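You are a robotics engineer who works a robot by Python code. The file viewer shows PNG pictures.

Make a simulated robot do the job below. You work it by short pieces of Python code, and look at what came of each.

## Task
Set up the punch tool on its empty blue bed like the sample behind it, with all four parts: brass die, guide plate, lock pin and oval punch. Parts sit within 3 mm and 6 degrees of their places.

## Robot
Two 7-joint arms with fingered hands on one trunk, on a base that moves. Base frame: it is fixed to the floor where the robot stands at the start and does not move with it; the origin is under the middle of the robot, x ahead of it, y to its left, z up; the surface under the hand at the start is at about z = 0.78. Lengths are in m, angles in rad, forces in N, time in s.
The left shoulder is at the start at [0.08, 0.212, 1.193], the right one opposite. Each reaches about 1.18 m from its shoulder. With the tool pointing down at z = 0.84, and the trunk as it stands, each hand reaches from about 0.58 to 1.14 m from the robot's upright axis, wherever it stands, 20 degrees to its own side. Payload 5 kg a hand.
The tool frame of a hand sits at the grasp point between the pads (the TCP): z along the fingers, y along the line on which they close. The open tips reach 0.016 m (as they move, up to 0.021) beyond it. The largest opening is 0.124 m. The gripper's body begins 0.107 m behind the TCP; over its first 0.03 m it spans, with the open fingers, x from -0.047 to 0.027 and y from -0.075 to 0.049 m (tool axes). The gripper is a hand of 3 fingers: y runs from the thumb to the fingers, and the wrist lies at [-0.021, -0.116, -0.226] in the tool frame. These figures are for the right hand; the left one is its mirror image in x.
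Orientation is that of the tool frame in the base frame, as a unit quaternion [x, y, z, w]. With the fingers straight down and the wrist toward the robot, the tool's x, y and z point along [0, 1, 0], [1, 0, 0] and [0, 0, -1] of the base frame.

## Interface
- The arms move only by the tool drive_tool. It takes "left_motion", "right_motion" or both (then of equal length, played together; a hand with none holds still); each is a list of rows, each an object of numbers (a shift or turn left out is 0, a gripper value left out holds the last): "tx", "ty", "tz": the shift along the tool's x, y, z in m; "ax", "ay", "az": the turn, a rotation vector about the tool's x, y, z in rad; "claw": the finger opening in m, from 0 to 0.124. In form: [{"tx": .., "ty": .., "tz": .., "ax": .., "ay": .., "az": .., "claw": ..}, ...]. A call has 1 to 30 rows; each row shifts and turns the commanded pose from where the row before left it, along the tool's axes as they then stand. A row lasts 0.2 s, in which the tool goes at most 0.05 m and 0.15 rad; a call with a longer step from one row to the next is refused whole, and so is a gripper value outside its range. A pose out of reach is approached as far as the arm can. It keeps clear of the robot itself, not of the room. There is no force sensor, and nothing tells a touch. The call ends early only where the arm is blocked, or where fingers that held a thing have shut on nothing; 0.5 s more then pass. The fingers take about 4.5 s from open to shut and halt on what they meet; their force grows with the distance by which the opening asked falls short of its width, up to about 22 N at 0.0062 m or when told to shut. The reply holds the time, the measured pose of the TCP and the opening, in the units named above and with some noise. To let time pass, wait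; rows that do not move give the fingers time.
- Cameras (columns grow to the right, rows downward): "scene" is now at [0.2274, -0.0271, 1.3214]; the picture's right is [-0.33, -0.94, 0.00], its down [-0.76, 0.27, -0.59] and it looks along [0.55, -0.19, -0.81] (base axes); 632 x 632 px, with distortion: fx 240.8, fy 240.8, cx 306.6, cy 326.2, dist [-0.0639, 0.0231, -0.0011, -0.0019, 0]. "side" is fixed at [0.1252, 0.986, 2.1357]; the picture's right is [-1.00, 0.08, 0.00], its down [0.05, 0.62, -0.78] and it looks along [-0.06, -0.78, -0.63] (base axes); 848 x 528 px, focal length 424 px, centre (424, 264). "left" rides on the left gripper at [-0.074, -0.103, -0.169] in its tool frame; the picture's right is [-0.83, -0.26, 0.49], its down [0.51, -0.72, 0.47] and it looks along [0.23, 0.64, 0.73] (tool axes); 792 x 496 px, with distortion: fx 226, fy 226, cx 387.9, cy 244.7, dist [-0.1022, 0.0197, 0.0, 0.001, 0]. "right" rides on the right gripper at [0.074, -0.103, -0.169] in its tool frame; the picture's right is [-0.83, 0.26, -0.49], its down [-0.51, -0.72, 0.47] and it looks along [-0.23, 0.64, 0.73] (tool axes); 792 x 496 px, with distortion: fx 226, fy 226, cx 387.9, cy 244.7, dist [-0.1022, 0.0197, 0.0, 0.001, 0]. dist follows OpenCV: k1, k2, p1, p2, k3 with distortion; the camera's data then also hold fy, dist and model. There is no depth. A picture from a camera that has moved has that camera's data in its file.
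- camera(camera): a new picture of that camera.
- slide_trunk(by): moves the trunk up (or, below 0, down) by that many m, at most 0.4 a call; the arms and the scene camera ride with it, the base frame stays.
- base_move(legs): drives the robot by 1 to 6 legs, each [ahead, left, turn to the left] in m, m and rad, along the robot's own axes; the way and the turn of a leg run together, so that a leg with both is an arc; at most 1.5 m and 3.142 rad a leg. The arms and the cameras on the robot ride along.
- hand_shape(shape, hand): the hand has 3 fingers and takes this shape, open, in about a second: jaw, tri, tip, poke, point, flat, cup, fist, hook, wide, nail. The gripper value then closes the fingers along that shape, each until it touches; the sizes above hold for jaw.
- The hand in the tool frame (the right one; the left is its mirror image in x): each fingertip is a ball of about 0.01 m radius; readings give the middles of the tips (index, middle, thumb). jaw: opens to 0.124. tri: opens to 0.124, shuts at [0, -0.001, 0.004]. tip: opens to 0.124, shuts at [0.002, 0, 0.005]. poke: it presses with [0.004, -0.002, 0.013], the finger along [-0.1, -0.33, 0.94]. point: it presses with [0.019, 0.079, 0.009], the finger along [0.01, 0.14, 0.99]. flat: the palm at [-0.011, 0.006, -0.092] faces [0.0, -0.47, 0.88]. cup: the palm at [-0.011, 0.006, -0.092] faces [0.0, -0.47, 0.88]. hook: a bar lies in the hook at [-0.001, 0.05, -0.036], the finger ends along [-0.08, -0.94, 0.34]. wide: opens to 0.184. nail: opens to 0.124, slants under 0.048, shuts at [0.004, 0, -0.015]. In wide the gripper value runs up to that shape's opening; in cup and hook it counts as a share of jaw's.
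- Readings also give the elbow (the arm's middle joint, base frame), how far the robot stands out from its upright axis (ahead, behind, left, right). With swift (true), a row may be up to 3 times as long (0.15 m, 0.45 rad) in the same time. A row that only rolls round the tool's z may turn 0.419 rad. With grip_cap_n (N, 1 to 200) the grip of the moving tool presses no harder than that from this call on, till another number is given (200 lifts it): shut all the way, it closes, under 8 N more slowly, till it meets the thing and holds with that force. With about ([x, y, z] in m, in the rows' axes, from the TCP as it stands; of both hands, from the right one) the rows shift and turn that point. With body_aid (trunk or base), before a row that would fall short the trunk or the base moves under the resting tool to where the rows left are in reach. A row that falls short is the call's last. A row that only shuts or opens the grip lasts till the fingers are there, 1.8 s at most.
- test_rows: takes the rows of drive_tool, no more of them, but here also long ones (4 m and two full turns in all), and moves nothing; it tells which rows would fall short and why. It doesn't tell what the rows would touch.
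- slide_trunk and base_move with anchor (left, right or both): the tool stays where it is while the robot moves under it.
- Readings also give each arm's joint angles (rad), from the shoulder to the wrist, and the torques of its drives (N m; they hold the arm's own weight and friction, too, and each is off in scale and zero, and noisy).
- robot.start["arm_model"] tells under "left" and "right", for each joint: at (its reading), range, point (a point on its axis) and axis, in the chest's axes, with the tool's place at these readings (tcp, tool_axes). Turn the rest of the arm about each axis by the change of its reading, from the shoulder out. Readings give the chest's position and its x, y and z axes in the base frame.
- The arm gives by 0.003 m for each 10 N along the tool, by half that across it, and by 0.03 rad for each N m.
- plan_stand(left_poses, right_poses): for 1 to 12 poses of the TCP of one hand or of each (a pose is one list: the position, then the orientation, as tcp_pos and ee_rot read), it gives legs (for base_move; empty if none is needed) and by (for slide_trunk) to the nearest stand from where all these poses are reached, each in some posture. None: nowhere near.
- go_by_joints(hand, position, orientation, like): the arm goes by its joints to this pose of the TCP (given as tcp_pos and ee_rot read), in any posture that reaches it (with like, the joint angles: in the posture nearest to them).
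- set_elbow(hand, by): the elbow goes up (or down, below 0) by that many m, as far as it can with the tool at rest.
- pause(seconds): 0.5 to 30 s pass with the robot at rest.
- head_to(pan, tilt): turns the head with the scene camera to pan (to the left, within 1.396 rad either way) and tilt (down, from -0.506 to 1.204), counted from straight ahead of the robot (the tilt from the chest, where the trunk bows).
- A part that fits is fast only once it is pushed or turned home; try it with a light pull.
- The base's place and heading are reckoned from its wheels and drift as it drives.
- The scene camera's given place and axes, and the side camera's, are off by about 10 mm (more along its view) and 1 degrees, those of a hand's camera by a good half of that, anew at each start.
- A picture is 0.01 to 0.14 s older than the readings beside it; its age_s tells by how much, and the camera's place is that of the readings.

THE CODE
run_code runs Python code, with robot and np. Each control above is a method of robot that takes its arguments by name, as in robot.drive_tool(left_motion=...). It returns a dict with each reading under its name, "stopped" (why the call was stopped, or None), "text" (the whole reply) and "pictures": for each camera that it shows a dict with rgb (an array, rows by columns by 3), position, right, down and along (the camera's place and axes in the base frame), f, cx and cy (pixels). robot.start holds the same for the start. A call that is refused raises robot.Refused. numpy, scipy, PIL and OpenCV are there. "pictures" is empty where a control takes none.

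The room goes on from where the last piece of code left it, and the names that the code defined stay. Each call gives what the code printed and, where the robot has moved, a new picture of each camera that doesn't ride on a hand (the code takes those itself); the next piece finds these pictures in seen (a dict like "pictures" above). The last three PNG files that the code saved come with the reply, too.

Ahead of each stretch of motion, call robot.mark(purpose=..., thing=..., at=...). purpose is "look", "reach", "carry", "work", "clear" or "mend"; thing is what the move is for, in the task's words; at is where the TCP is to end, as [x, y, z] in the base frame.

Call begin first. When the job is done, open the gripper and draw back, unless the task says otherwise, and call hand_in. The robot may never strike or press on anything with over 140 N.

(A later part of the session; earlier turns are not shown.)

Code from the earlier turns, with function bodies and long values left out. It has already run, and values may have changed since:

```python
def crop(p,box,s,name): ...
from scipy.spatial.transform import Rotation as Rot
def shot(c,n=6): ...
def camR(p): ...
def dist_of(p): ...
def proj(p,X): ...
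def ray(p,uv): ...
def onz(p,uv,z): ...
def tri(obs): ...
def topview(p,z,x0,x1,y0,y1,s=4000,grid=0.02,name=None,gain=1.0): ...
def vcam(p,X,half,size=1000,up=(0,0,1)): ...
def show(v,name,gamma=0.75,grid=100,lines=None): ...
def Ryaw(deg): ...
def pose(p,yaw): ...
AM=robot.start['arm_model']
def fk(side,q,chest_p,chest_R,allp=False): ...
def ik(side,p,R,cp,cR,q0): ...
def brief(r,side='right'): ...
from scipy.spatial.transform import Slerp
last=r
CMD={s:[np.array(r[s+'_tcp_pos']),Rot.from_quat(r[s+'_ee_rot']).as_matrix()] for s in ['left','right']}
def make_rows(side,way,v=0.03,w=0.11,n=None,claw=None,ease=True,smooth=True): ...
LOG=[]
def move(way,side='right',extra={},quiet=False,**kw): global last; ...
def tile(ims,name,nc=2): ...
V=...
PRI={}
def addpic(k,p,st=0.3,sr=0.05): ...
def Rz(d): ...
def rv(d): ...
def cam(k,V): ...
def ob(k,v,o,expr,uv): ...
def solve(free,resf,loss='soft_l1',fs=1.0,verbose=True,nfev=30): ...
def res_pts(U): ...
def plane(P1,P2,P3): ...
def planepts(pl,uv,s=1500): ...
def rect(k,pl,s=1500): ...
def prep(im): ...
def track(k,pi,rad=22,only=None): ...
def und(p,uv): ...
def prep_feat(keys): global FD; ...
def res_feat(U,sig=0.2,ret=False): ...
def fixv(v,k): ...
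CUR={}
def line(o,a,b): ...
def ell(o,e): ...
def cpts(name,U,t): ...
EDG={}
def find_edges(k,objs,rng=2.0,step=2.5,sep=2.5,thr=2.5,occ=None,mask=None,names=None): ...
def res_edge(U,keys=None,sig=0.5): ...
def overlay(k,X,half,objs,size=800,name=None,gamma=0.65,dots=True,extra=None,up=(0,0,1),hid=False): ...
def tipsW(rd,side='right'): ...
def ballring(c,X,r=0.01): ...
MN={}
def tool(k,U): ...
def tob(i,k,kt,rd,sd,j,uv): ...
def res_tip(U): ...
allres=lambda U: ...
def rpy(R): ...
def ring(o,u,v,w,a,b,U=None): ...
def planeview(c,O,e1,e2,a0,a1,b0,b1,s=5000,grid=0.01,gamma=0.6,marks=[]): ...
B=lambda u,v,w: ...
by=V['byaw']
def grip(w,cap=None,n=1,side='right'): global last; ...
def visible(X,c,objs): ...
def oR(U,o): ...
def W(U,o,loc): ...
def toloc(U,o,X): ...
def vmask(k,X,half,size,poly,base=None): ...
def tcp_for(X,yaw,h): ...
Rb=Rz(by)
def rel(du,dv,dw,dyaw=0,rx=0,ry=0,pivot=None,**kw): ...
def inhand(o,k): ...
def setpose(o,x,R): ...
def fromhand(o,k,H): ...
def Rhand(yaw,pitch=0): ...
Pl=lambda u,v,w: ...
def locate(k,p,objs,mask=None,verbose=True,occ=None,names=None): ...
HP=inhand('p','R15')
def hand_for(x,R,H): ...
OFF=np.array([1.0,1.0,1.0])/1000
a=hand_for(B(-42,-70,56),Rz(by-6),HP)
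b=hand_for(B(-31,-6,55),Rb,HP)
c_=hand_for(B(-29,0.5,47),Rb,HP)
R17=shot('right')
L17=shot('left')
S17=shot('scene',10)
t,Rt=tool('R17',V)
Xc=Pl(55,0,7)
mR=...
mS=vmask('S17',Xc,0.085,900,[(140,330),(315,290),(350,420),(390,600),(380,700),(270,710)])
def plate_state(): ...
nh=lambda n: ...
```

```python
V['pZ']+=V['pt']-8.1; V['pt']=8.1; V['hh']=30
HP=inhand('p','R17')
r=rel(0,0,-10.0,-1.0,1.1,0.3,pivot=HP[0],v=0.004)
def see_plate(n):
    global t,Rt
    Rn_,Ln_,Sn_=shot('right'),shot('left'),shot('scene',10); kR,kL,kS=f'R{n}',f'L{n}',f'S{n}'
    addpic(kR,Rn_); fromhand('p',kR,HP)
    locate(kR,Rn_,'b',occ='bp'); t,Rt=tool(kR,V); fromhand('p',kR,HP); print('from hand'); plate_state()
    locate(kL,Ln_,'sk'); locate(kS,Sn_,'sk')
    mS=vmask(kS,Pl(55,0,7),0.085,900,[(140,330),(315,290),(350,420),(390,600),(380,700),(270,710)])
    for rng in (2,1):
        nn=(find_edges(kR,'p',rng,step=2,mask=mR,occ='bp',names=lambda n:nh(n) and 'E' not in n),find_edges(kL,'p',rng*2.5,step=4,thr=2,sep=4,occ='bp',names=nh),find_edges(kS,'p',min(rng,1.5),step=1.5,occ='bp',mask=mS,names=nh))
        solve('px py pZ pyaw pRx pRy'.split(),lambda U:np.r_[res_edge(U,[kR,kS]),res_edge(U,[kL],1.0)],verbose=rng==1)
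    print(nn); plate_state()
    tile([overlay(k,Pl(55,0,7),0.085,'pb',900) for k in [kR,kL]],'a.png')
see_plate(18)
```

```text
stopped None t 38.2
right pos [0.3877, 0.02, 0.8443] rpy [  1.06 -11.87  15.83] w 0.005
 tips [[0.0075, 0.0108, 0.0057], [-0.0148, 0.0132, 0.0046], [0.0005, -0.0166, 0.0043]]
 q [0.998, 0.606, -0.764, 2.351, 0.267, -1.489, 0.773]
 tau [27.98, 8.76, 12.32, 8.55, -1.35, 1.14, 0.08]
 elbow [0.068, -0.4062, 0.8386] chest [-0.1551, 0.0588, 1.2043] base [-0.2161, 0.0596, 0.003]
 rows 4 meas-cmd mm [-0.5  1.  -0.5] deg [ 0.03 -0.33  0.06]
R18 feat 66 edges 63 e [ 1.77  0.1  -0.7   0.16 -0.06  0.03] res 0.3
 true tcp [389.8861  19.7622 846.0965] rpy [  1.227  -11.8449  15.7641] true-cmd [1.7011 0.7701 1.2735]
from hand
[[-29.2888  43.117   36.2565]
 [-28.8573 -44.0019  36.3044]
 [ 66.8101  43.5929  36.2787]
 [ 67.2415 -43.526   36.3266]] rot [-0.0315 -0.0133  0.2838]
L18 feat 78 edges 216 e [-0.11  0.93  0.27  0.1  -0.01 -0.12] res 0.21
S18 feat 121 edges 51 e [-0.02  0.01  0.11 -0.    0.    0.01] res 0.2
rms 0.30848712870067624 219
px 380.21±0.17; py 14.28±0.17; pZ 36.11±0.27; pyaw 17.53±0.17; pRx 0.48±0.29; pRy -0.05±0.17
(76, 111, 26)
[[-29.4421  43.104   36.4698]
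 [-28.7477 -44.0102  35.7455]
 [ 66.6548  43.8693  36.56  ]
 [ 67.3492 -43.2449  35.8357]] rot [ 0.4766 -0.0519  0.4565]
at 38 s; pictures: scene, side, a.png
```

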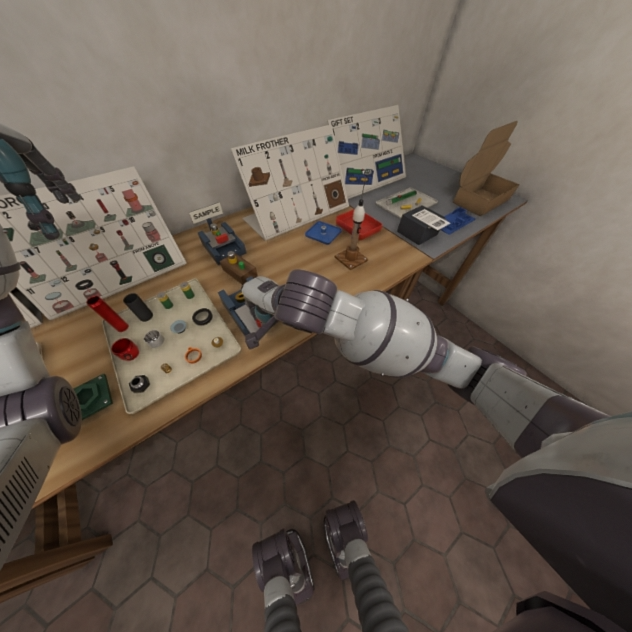

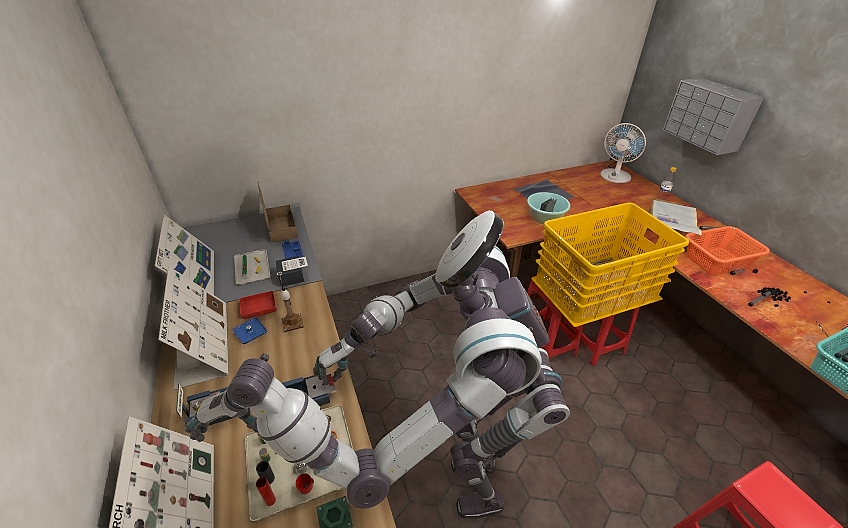

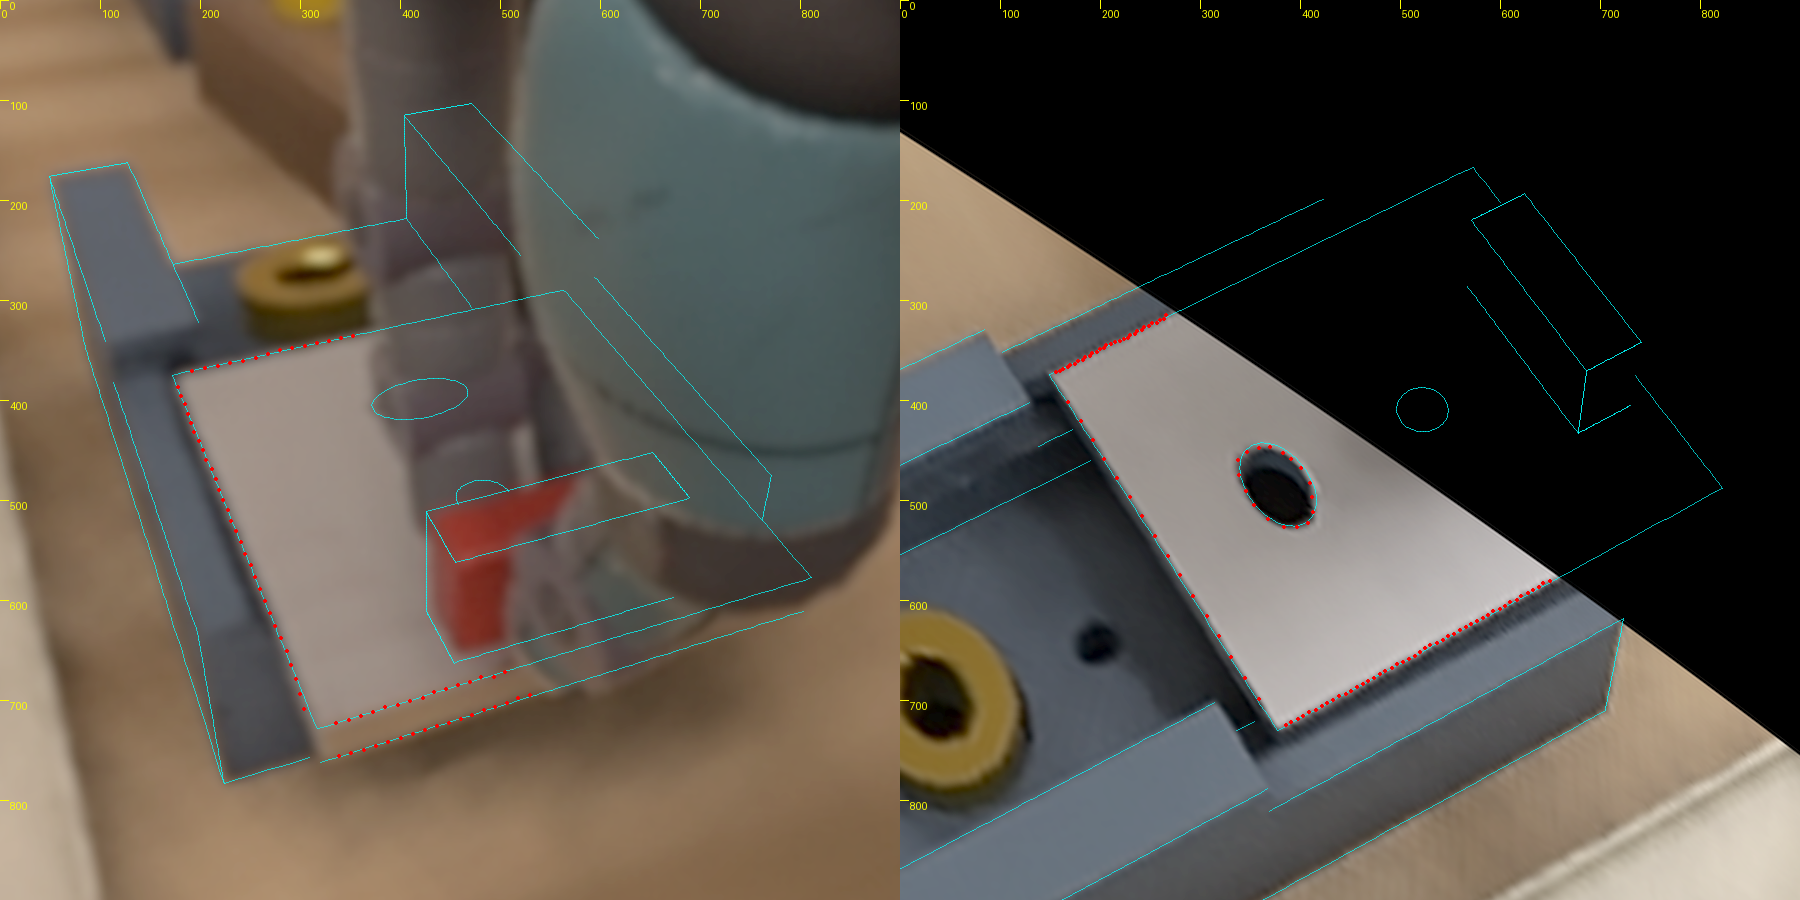

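```python
def relway(steps,pivot=None,**kw):
    p,R=CMD['right']; way=[]
    for s_ in steps:
        du,dv,dw,dyaw,rx,ry=(list(s_)+[0]*6)[:6]
        Q=Rb@rv([rx,ry,dyaw])@Rb.T; pn=p+Rb@np.array([du,dv,dw])/1000
        if pivot is not None: pn=pn+R@pivot-Q@R@pivot
        way.append((pn,Q@R))
    return move(way,**kw)
HP=inhand('p','R18')
robot.mark(purpose='work',thing='guide plate',at=list(map(float,hand_for(B(43.6,0,34.2),Rb,HP)[0])))
r=relway([(3,0.3,-2.1,-0.35,-0.2,0.1),(30,0.4,-1.9,-0.35,-0.2,0.1)],pivot=HP[0],v=0.006,smooth=False)
see_plate(19)
```

```text
stopped None t 39.9
right pos [0.4176, 0.0277, 0.8417] rpy [  0.73 -11.15  15.2 ] w 0.0055
 tips [[0.0093, 0.0106, 0.0054], [-0.0148, 0.0132, 0.0046], [0.0005, -0.0166, 0.0043]]
 q [1.045, 0.572, -0.778, 2.276, 0.278, -1.485, 0.763]
 tau [29.95, 7.44, 13.17, 9.53, -1.08, 1.16, 0.23]
 elbow [0.0915, -0.3909, 0.8414] chest [-0.1549, 0.059, 1.2046] base [-0.2161, 0.0596, 0.003]
 rows 7 meas-cmd mm [ 0.8 -0.5 -1.2] deg [-0.25  0.24 -0.28]
R19 feat 64 edges 104 e [ 1.57  0.38 -1.37  0.1  -0.05 -0.01] res 0.29
 true tcp [418.4892  28.4419 843.9053] rpy [  0.8155 -11.2365  15.2678] true-cmd [1.6938 0.2201 1.0101]
from hand
[[  0.5911  42.944   34.1216]
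 [  0.401  -44.1756  33.9821]
 [ 96.6862  42.7359  33.1715]
 [ 96.4961 -44.3838  33.032 ]] rot [ 0.0923  0.5664 -0.1245]
L19 feat 79 edges 215 e [-0.03  0.84  0.24  0.1  -0.01 -0.11] res 0.21
S19 feat 121 edges 44 e [ 0.   -0.02  0.07 -0.    0.    0.01] res 0.2
rms 0.3657346229366685 179
px 408.73±0.20; py 23.11±0.16; pZ 34.08±0.29; pyaw 17.77±0.22; pRx 0.24±0.37; pRy -0.41±0.19
(68, 84, 21)
[[  0.2398  43.1661  34.2558]
 [  1.291  -43.9468  33.8946]
 [ 96.3304  44.3229  34.9356]
 [ 97.3817 -42.79    34.5744]] rot [ 0.24   -0.4039  0.6905]
at 40 s; pictures: scene, side, a.png
```

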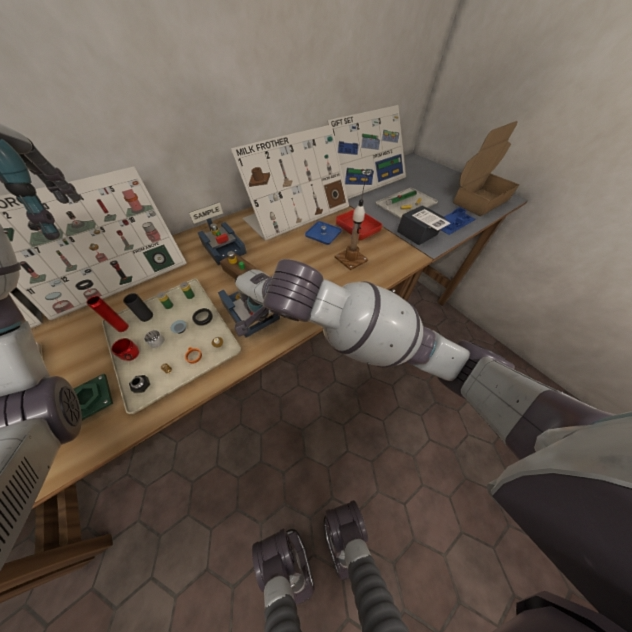

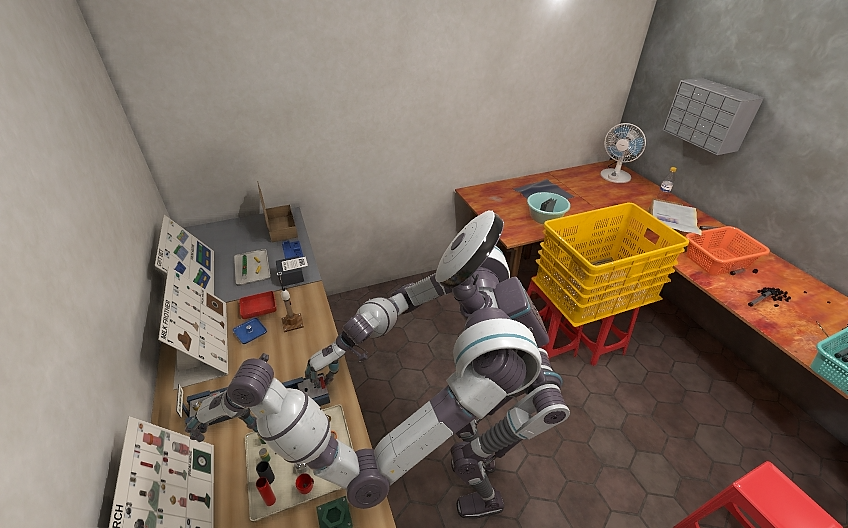

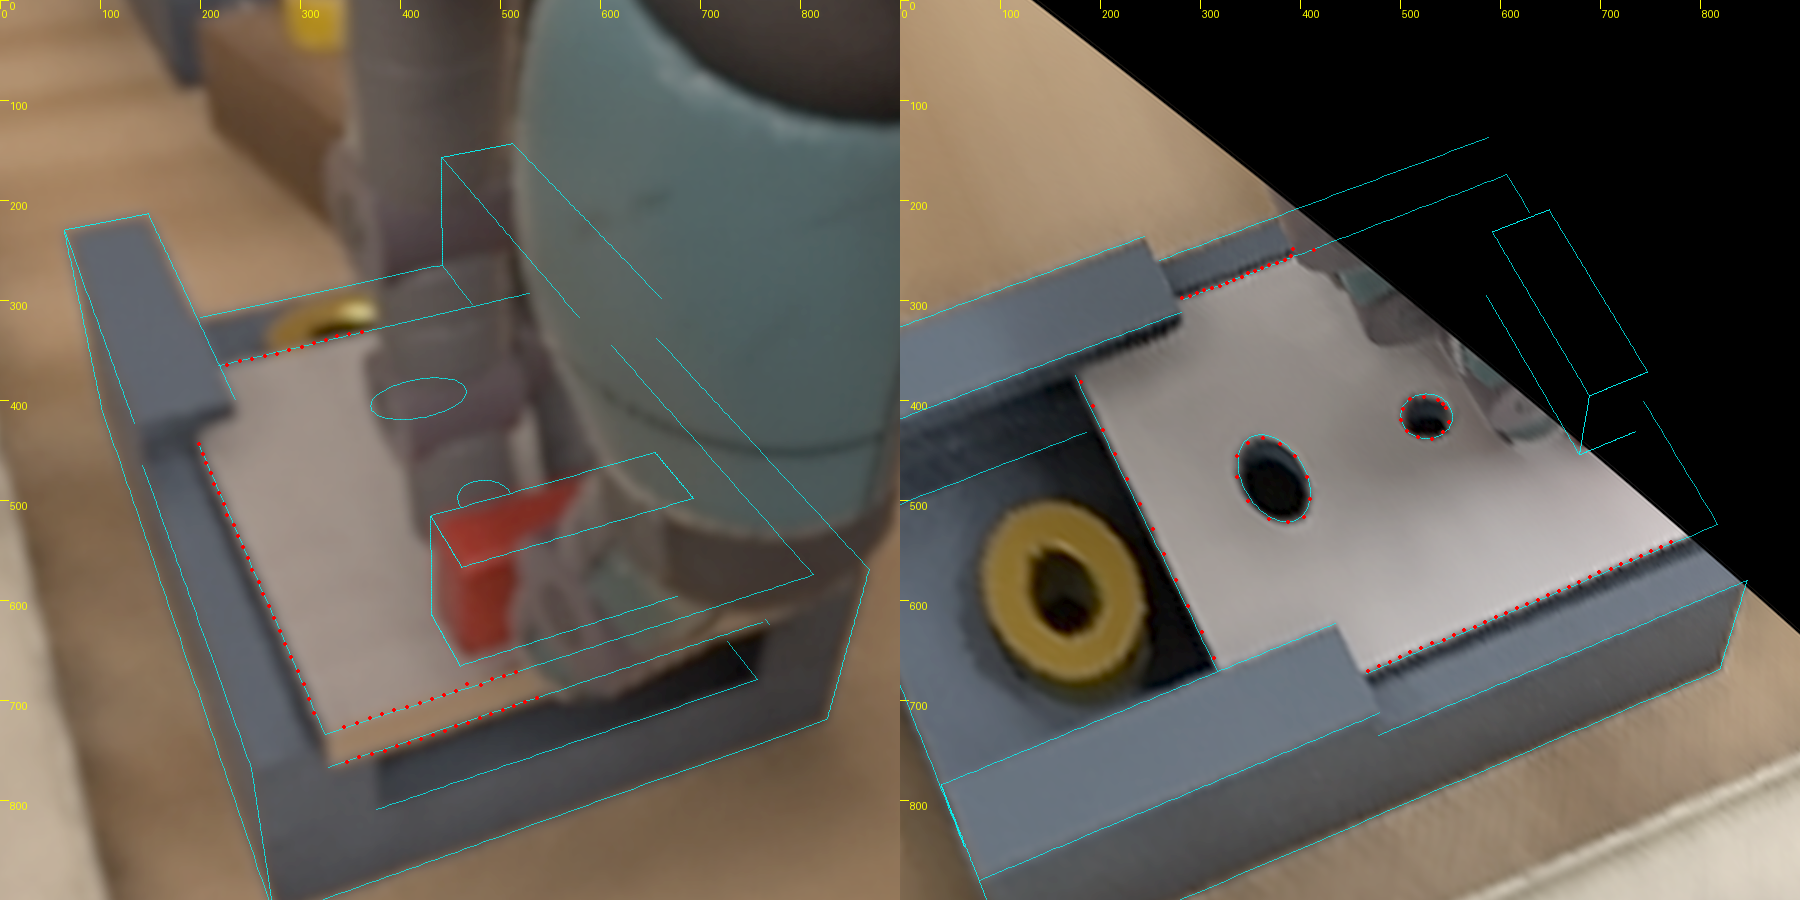

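```python
HP=inhand('p','R19')
r=relway([(43.2,0.4,0,-0.3,0,0)],pivot=HP[0],v=0.008)
see_plate(20)
print('holes',toloc(V,'b',W(V,'p',[[V['ph'],0,8],[V['po'],0,8]])))
# the sample's plate, for comparison
keep={k:V[k] for k in ['px','py','pZ','pyaw','pRx','pRy']}; kE={k:EDG[k] for k in ['L0','R0','L1','R2']}
setpose('p',W(V,'s',[43.5,0,34.2]),Rz(V['syaw']))
for rng in (1.5,1):
    for k in ['L0','R0','L1']: find_edges(k,'p',rng,step=2,occ='sp',names=lambda n:nh(n) and 'E' not in n)
    solve('px py pyaw'.split(),lambda U:res_edge(U,['L0','R0','L1']),verbose=False)
print('sample plate',toloc(V,'s',W(V,'p',[0,0,0])),V['pyaw']-V['syaw'])
V.update(keep); EDG.update(kE)
```

```text
stopped None t 41.9
right pos [0.4585, 0.0413, 0.8416] rpy [  0.84 -11.65  15.02] w 0.0055
 tips [[0.0101, 0.0116, 0.0043], [-0.0149, 0.0128, 0.0044], [0.0013, -0.0155, 0.0042]]
 q [1.093, 0.52, -0.778, 2.176, 0.283, -1.456, 0.731]
 tau [31.45, 4.1, 12.2, 10.83, -0.6, 1.95, 0.31]
 elbow [0.1105, -0.366, 0.8451] chest [-0.1549, 0.0588, 1.2046] base [-0.2161, 0.0596, 0.003]
 rows 8 meas-cmd mm [ 0.5  0.1 -1.3] deg [-0.01 -0.21 -0.13]
R20 feat 65 edges 164 e [ 0.72 -0.27 -1.36 -0.02 -0.07  0.07] res 0.25
 true tcp [459.2448  41.6658 844.6985] rpy [  0.8449 -11.5341  15.0251] true-cmd [1.2437 0.4267 1.8033]
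from hand
[[ 43.3841  43.8941  35.0039]
 [ 44.0772 -43.2223  34.6186]
 [139.4739  44.6533  36.1844]
 [140.1669 -42.4631  35.7992]] rot [ 0.2561 -0.7029  0.4542]
L20 feat 79 edges 214 e [-0.08  0.93  0.23  0.09 -0.01 -0.12] res 0.21
S20 feat 121 edges 36 e [ 0.02  0.05  0.09  0.   -0.    0.01] res 0.22
rms 0.3409219128292807 119
px 449.39±0.19; py 36.65±0.17; pZ 35.17±0.32; pyaw 17.18±0.35; pRx -0.64±0.57; pRy -0.20±0.18
(53, 48, 12)
[[ 43.5265  44.1745  34.6827]
 [ 43.6831 -42.9399  35.6532]
 [139.6257  44.3511  35.0265]
 [139.7823 -42.7634  35.9971]] rot [-0.6381 -0.2056  0.1041]
holes [[ 82.5229   0.7779  43.3068]
 [114.2499   0.8362  43.4203]]
sample plate [43.9936 -0.0055 34.2   ] 0.37875423375409767
at 42 s; pictures: scene, side, a.png
```

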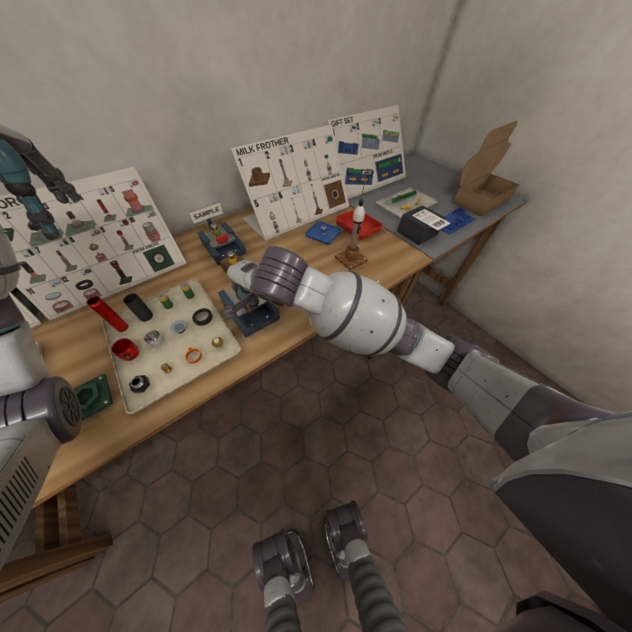

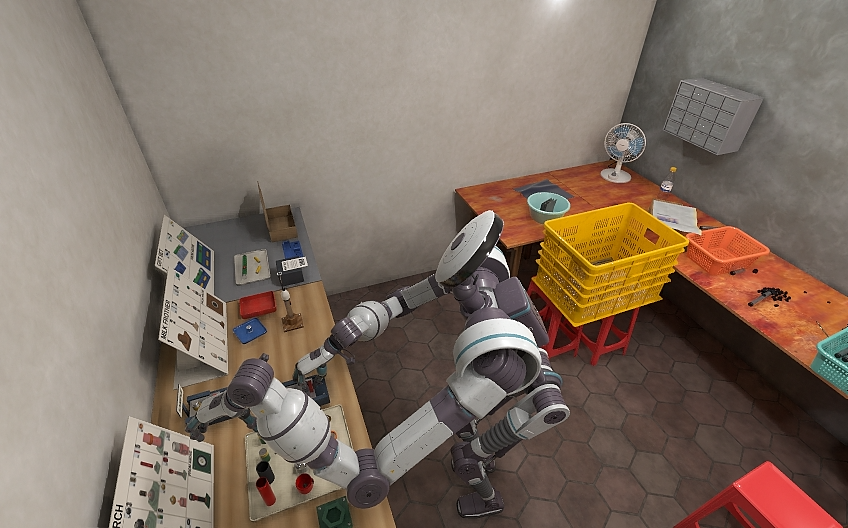

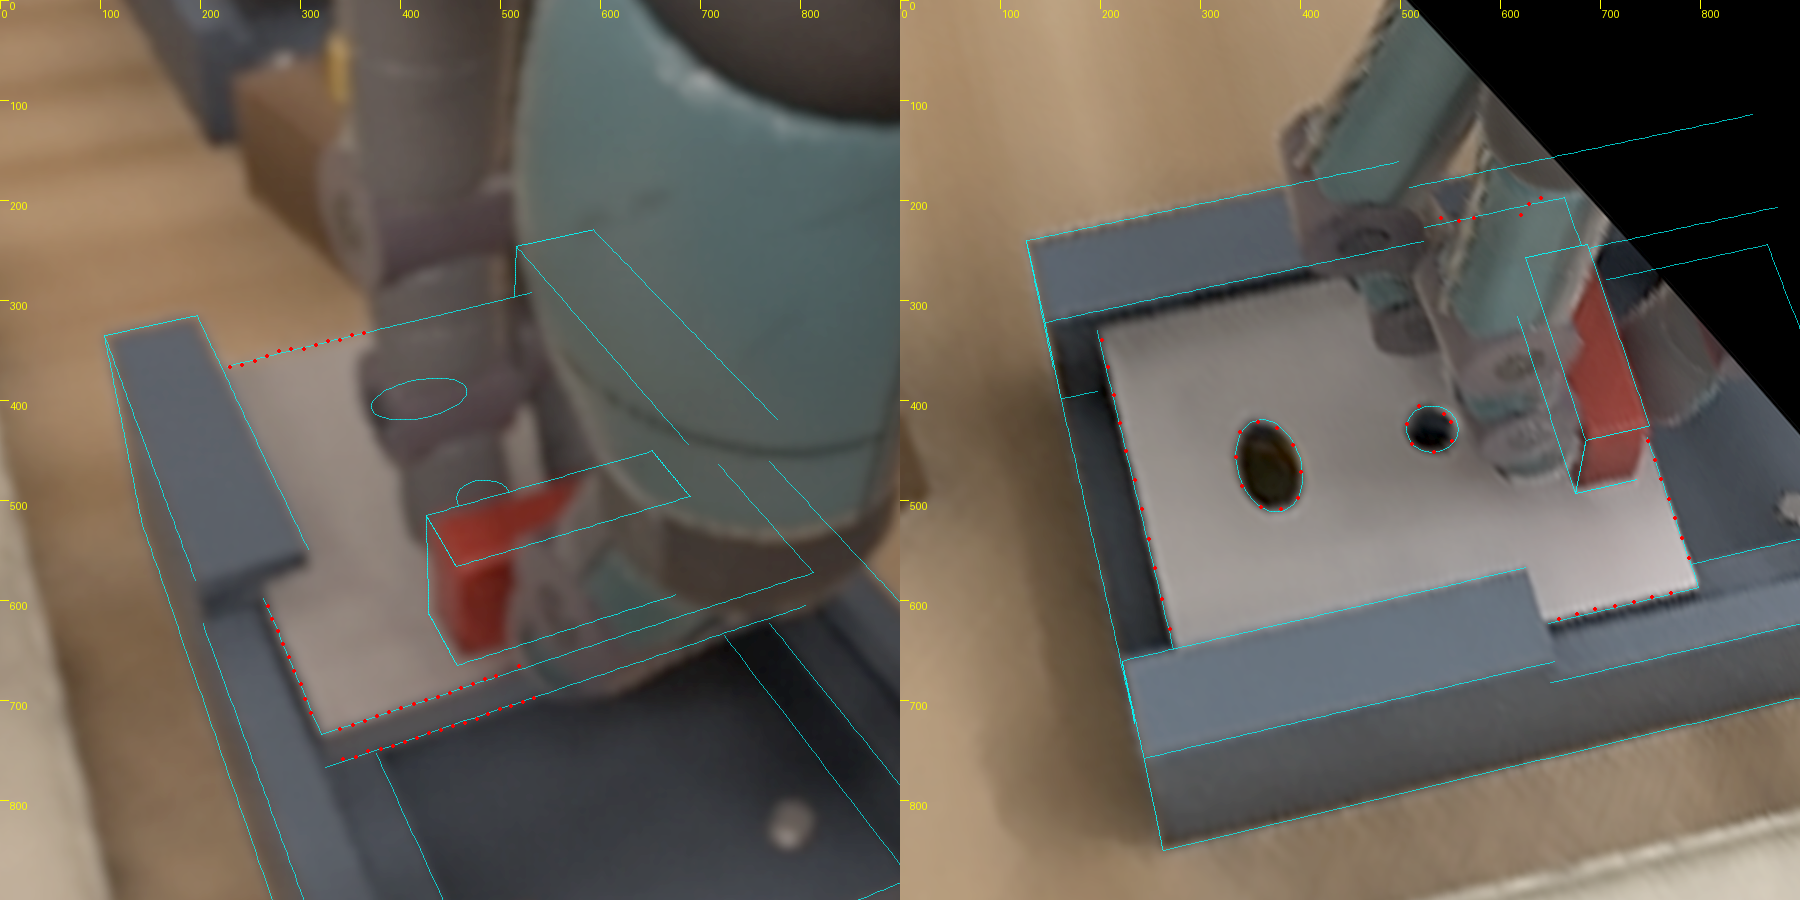

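```python
HP=inhand('p','R20')
r=relway([(1.8,-0.4,-0.6,0,0,0)],pivot=HP[0],n=2)
see_plate(21)
print('holes',toloc(V,'b',W(V,'p',[[V['ph'],0,8],[V['po'],0,8]])))
```

```text
stopped None t 42.7
right pos [0.459, 0.0413, 0.8416] rpy [  0.84 -11.65  15.02] w 0.0053
 tips [[0.0101, 0.0116, 0.0043], [-0.0148, 0.0119, 0.0037], [0.0013, -0.0155, 0.0042]]
 q [1.093, 0.52, -0.778, 2.173, 0.284, -1.452, 0.73]
 tau [32.63, 3.82, 11.98, 8.55, -1.22, 2.35, 0.37]
 elbow [0.1105, -0.366, 0.8451] chest [-0.1564, 0.0598, 1.2039] base [-0.2162, 0.0596, 0.003]
 rows 2 meas-cmd mm [-0.8 -0.1 -0.7] deg [-0.01 -0.21 -0.13]
R21 feat 64 edges 162 e [ 0.75 -0.34 -1.39 -0.01 -0.07  0.07] res 0.24
 true tcp [459.7347  41.7408 844.7871] rpy [  0.8821 -11.558   15.0741] true-cmd [-0.1046  0.3555  2.4919]
from hand
[[ 43.987   44.1075  34.7923]
 [ 44.2289 -43.0074  35.7089]
 [140.0858  44.3784  35.1785]
 [140.3277 -42.7365  36.095 ]] rot [-0.6025 -0.2311  0.1603]
L21 feat 79 edges 216 e [ 0.65  0.77 -0.61  0.09 -0.01 -0.14] res 0.22
S21 feat 121 edges 35 e [ 0.03 -0.04  0.14 -0.   -0.    0.  ] res 0.23
rms 0.4714818937171017 126
px 449.69±0.18; py 36.76±0.18; pZ 35.12±0.32; pyaw 17.33±0.31; pRx -0.47±0.60; pRy -0.32±0.19
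(54, 52, 14)
[[ 43.7305  44.1901  34.7583]
 [ 44.1168 -42.9261  35.4759]
 [139.8281  44.6205  35.2884]
 [140.2144 -42.4956  36.0059]] rot [-0.4712 -0.3171  0.2553]
holes [[ 82.8255   0.8722  43.3315]
 [114.5519   1.0143  43.5065]]
at 43 s; pictures: scene, side, a.png
```

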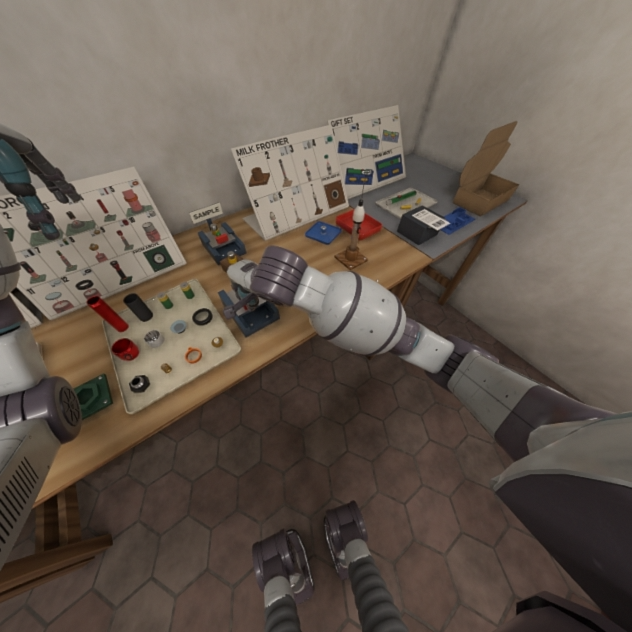

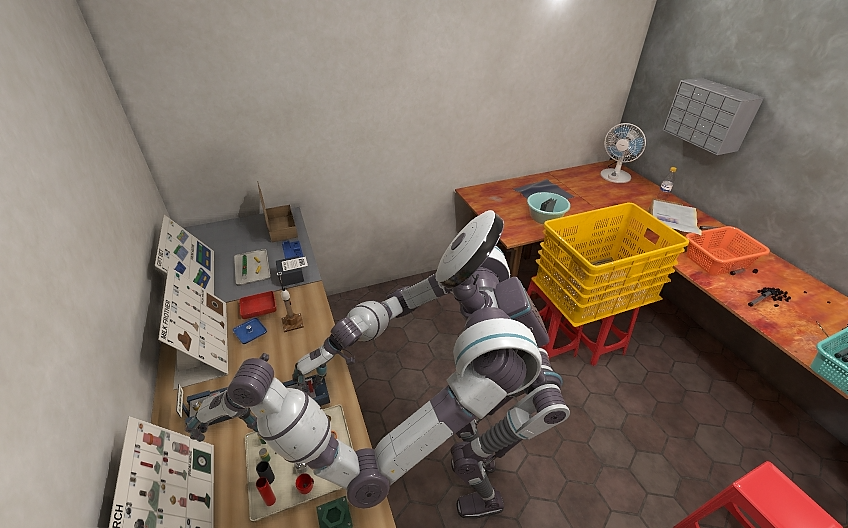

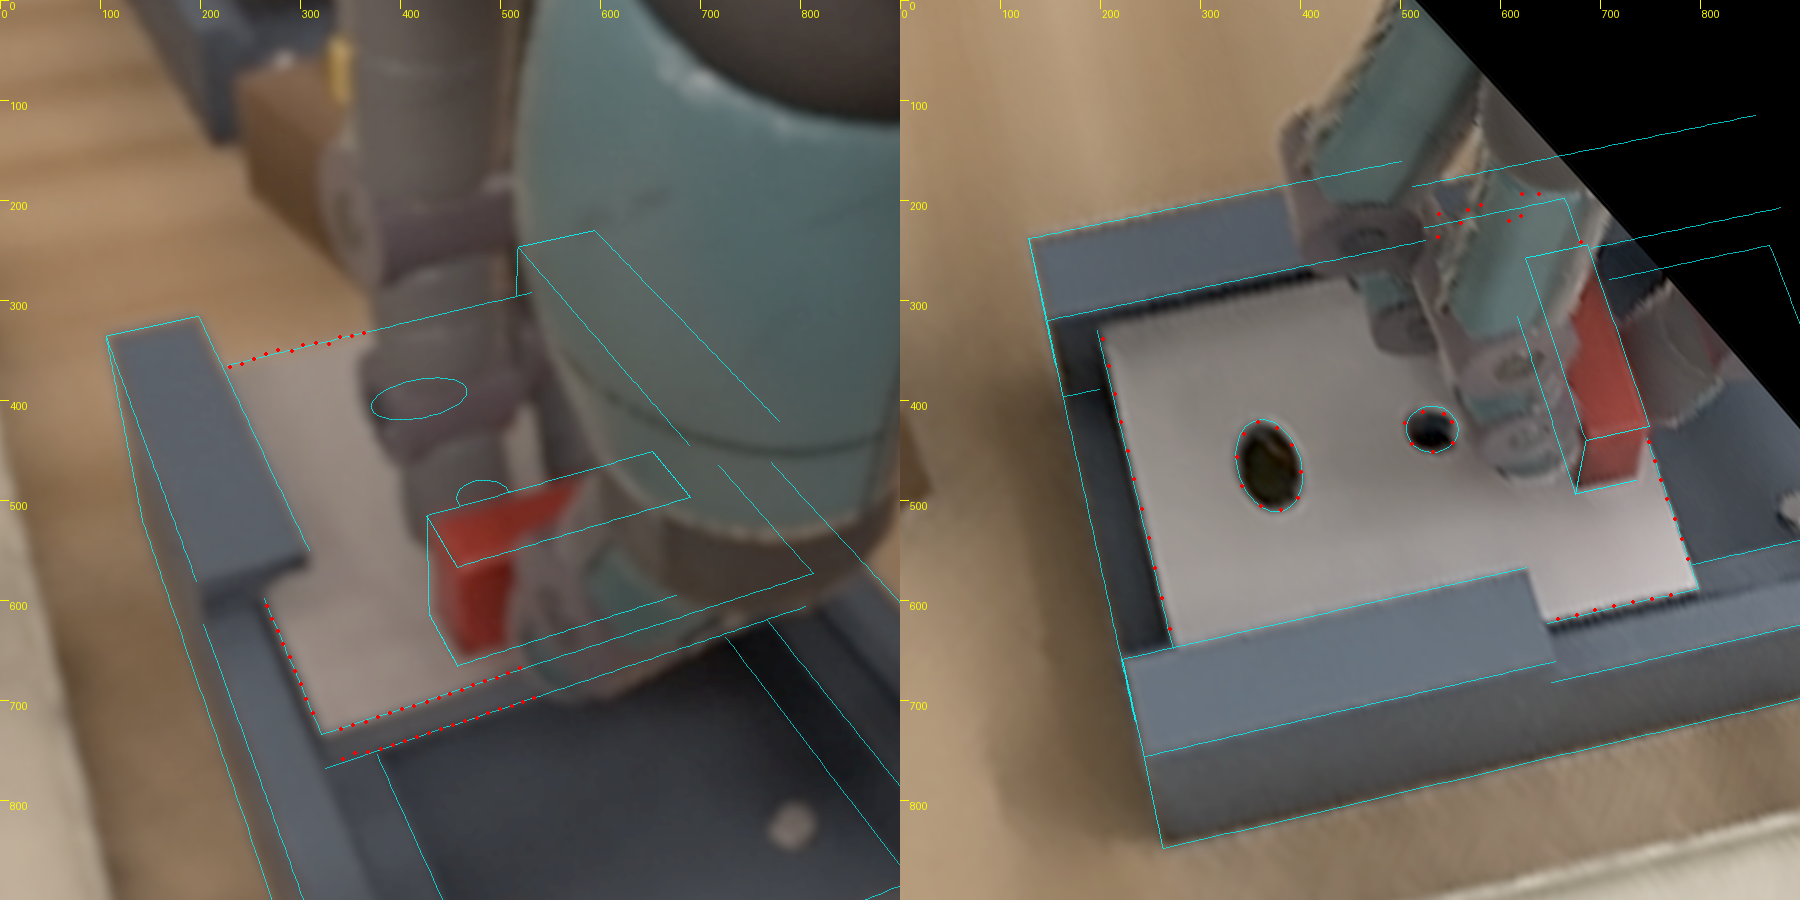

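```python
cp=np.array(last['chest position']); cR=np.array(last['chest axes']).T
def simpath(side,q,targets,n=30):
    q=np.array(q,float); rg=np.array(AM[side]['range']); out=[]
    for p,R in targets:
        p0,R0_=fk(side,q,cp,cR); sl=Slerp([0,1],Rot.from_matrix([R0_,R]))
        for s_ in np.linspace(0,1,n)[1:]:
            for it in range(2):
                P_,R_,ps,ax=fk(side,q,cp,cR,True)
                J=np.r_[np.cross(ax,P_-ps).T,ax.T]; e=np.r_[p0+(p-p0)*s_-P_,Rot.from_matrix(sl(s_).as_matrix()@R_.T).as_rotvec()]
                q=np.clip(q+np.linalg.pinv(J)@e,rg[:,0],rg[:,1])
        P_,R_,ps,ax=fk(side,q,cp,cR,True); out.append((q.copy(),ps[3],ps[5],np.linalg.norm(P_-p)))
    return out
o=simpath('right',robot.start['right_joint angles'],[(l[1],l[2]) for l in LOG])
for a,l in list(zip(o,LOG))[::2]: print(a[0].round(2),l[3]['right_joint angles'],a[1].round(3),l[3]['right_elbow'])
PIN=W(V,'n',[0,0,54]); PUN=W(V,'q',[0,0,65])
tl=[(PIN+[0,0,0.05],Ryaw(-55)),(PIN,Ryaw(-55)),(B(82.8,0,95),Ryaw(-58)),(B(82.8,0,59),Ryaw(-58)),(PUN,Ryaw(-50)),(B(114,0,70),Ryaw(-60)),(B(114,0,70),Ryaw(-120)),(B(114,0,70),Ryaw(-15)),(B(114,0,70),Ryaw(20))]
for a in simpath('left',last['left_joint angles'],tl): print(a[0].round(2),a[1].round(3),a[2].round(3),round(a[3],4))
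topview(cam('S1',V),0.7845,0.05,0.85,-0.45,0.75,1200,0.1,'a.png',1.4)
for tp,yw,pt_ in [((0.50,-0.19,0.83),10,0),((0.48,-0.17,0.83),15,10),((0.52,-0.17,0.83),25,0),((0.52,-0.17,0.82),25,12),((0.50,-0.16,0.82),15,12)]:
    Rt_=Rhand(yw,pt_); Rc=Rt_@MN['R'][1]; c=dict(cam('R20',V),position=np.array(tp)+Rt_@MN['R'][0],right=Rc[:,0],down=Rc[:,1],along=Rc[:,2])
    print(tp,yw,pt_,c['position'],'wrist',np.array(tp)+Rt_@[-0.021,-0.116,-0.226])
    for X_ in [B(83,0,50),B(114,0,80),PUN]:
        d=X_-c['position']; h=np.cross(d,[0,0,1]); h/=np.linalg.norm(h)
        print('   ',proj(c,X_).round(),'px/mm',np.linalg.norm(proj(c,X_+h*0.001)-proj(c,X_)).round(2),'az',np.degrees(np.arctan2(d[1],d[0])).round(),'el',np.degrees(np.arcsin(d[2]/np.linalg.norm(d))).round())
```

```text
[ 1.24  0.61 -0.46  1.94  0.84 -1.58  0.21] [1.326, 0.717, -0.607, 1.95, 0.925, -1.473, 0.302] [ 0.148 -0.41   0.909] [0.1521, -0.4513, 0.951]
[ 1.19  0.55 -0.54  1.69  0.98 -1.35 -0.26] [1.262, 0.635, -0.686, 1.691, 1.054, -1.244, -0.188] [ 0.141 -0.384  0.881] [0.1507, -0.4168, 0.9127]
[ 0.99  0.42 -0.55  2.06  0.21 -1.71  0.73] [1.094, 0.545, -0.703, 2.065, 0.309, -1.663, 0.897] [ 0.087 -0.33   0.81 ] [0.1101, -0.3791, 0.8519]
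[ 1.15  0.32 -0.65  1.92  0.38 -1.6   0.49] [1.248, 0.419, -0.792, 1.922, 0.473, -1.545, 0.623] [ 0.152 -0.28   0.834] [0.1766, -0.3241, 0.8732]
[ 1.13  0.32 -0.66  1.91  0.38 -1.57  0.47] [1.23, 0.422, -0.799, 1.909, 0.469, -1.51, 0.602] [ 0.146 -0.283  0.83 ] [0.171, -0.3255, 0.8687]
[ 0.7   0.65 -0.42  2.34  0.16 -1.45  0.73] [0.822, 0.813, -0.604, 2.342, 0.194, -1.424, 0.934] [-0.042 -0.43   0.815] [-0.0123, -0.4845, 0.8718]
[ 0.91  0.49 -0.63  2.36  0.24 -1.55  0.59] [1.021, 0.602, -0.773, 2.356, 0.272, -1.511, 0.757] [ 0.047 -0.357  0.802] [0.0785, -0.404, 0.8457]
[ 0.93  0.46 -0.63  2.28  0.23 -1.52  0.6 ] [1.045, 0.572, -0.778, 2.276, 0.278, -1.485, 0.763] [ 0.058 -0.343  0.8  ] [0.0915, -0.3909, 0.8414]
[ 0.99  0.41 -0.64  2.17  0.24 -1.49  0.58] [1.093, 0.52, -0.778, 2.173, 0.284, -1.452, 0.73] [ 0.085 -0.323  0.805] [0.1105, -0.366, 0.8451]
[ 1.34  0.08 -0.38  1.45  0.69 -1.6  -0.41] [0.23  0.295 0.889] [0.58  0.142 1.114] 0.0
[ 1.29  0.08 -0.39  1.43  0.68 -1.53 -0.45] [0.213 0.297 0.87 ] [0.58  0.142 1.064] 0.0
[ 1.12  0.15 -0.38  1.88  0.72 -1.74 -0.31] [0.153 0.33  0.818] [0.444 0.157 1.105] 0.0
[ 1.08  0.16 -0.39  1.86  0.7  -1.68 -0.34] [0.135 0.334 0.805] [0.444 0.157 1.069] 0.0
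[ 1.35  0.08 -0.36  1.33  0.65 -1.49 -0.43] [0.232 0.297 0.892] [0.612 0.16  1.075] 0.0
[ 1.14  0.16 -0.37  1.78  0.75 -1.68 -0.4 ] [0.158 0.334 0.822] [0.478 0.168 1.08 ] 0.0
[ 1.36  0.16 -0.5   1.39  1.24 -1.96 -1.26] [0.233 0.33  0.898] [0.593 0.146 1.08 ] 0.0
[ 1.05  0.06 -0.42  1.93  0.16 -1.73  0.24] [0.125 0.288 0.794] [0.411 0.107 1.08 ] 0.0
[ 1.04 -0.06 -0.48  1.88 -0.3  -1.9   0.67] [0.122 0.229 0.794] [0.401 0.037 1.08 ] 0.0
(0.5, -0.19, 0.83) 10 0 [ 0.3857 -0.135   0.999 ] wrist [ 0.3894 -0.2308  1.056 ]
    [170. 124.] px/mm 1.5 az 61.0 el -38.0
    [191.  76.] px/mm 1.53 az 56.0 el -30.0
    [306.  73.] px/mm 0.82 az 34.0 el -24.0
(0.48, -0.17, 0.83) 15 10 [ 0.3345 -0.1324  0.9785] wrist [ 0.3372 -0.23    1.0324]
    [229. 136.] px/mm 1.19 az 50.0 el -31.0
    [253. 101.] px/mm 1.14 az 46.0 el -23.0
    [333. 111.] px/mm 0.68 az 30.0 el -19.0
(0.52, -0.17, 0.83) 25 0 [ 0.3954 -0.1465  0.999 ] wrist [ 0.4237 -0.2381  1.056 ]
    [225. 125.] px/mm 1.22 az 65.0 el -37.0
    [253.  88.] px/mm 1.21 az 59.0 el -30.0
    [357.  99.] px/mm 0.73 az 37.0 el -24.0
(0.52, -0.17, 0.82) 25 12 [ 0.3656 -0.1604  0.9639] wrist [ 0.3835 -0.2568  1.0169]
    [227. 127.] px/mm 1.23 az 60.0 el -28.0
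    [257.  96.] px/mm 1.16 az 55.0 el -21.0
    [347. 122.] px/mm 0.68 az 36.0 el -17.0
(0.5, -0.16, 0.82) 15 12 [ 0.3496 -0.1237  0.9639] wrist [ 0.3504 -0.2218  1.0169]
    [217. 137.] px/mm 1.33 az 51.0 el -31.0
    [245.  99.] px/mm 1.27 az 47.0 el -22.0
    [331. 114.] px/mm 0.71 az 30.0 el -17.0
at 43 s; pictures: a.png
```

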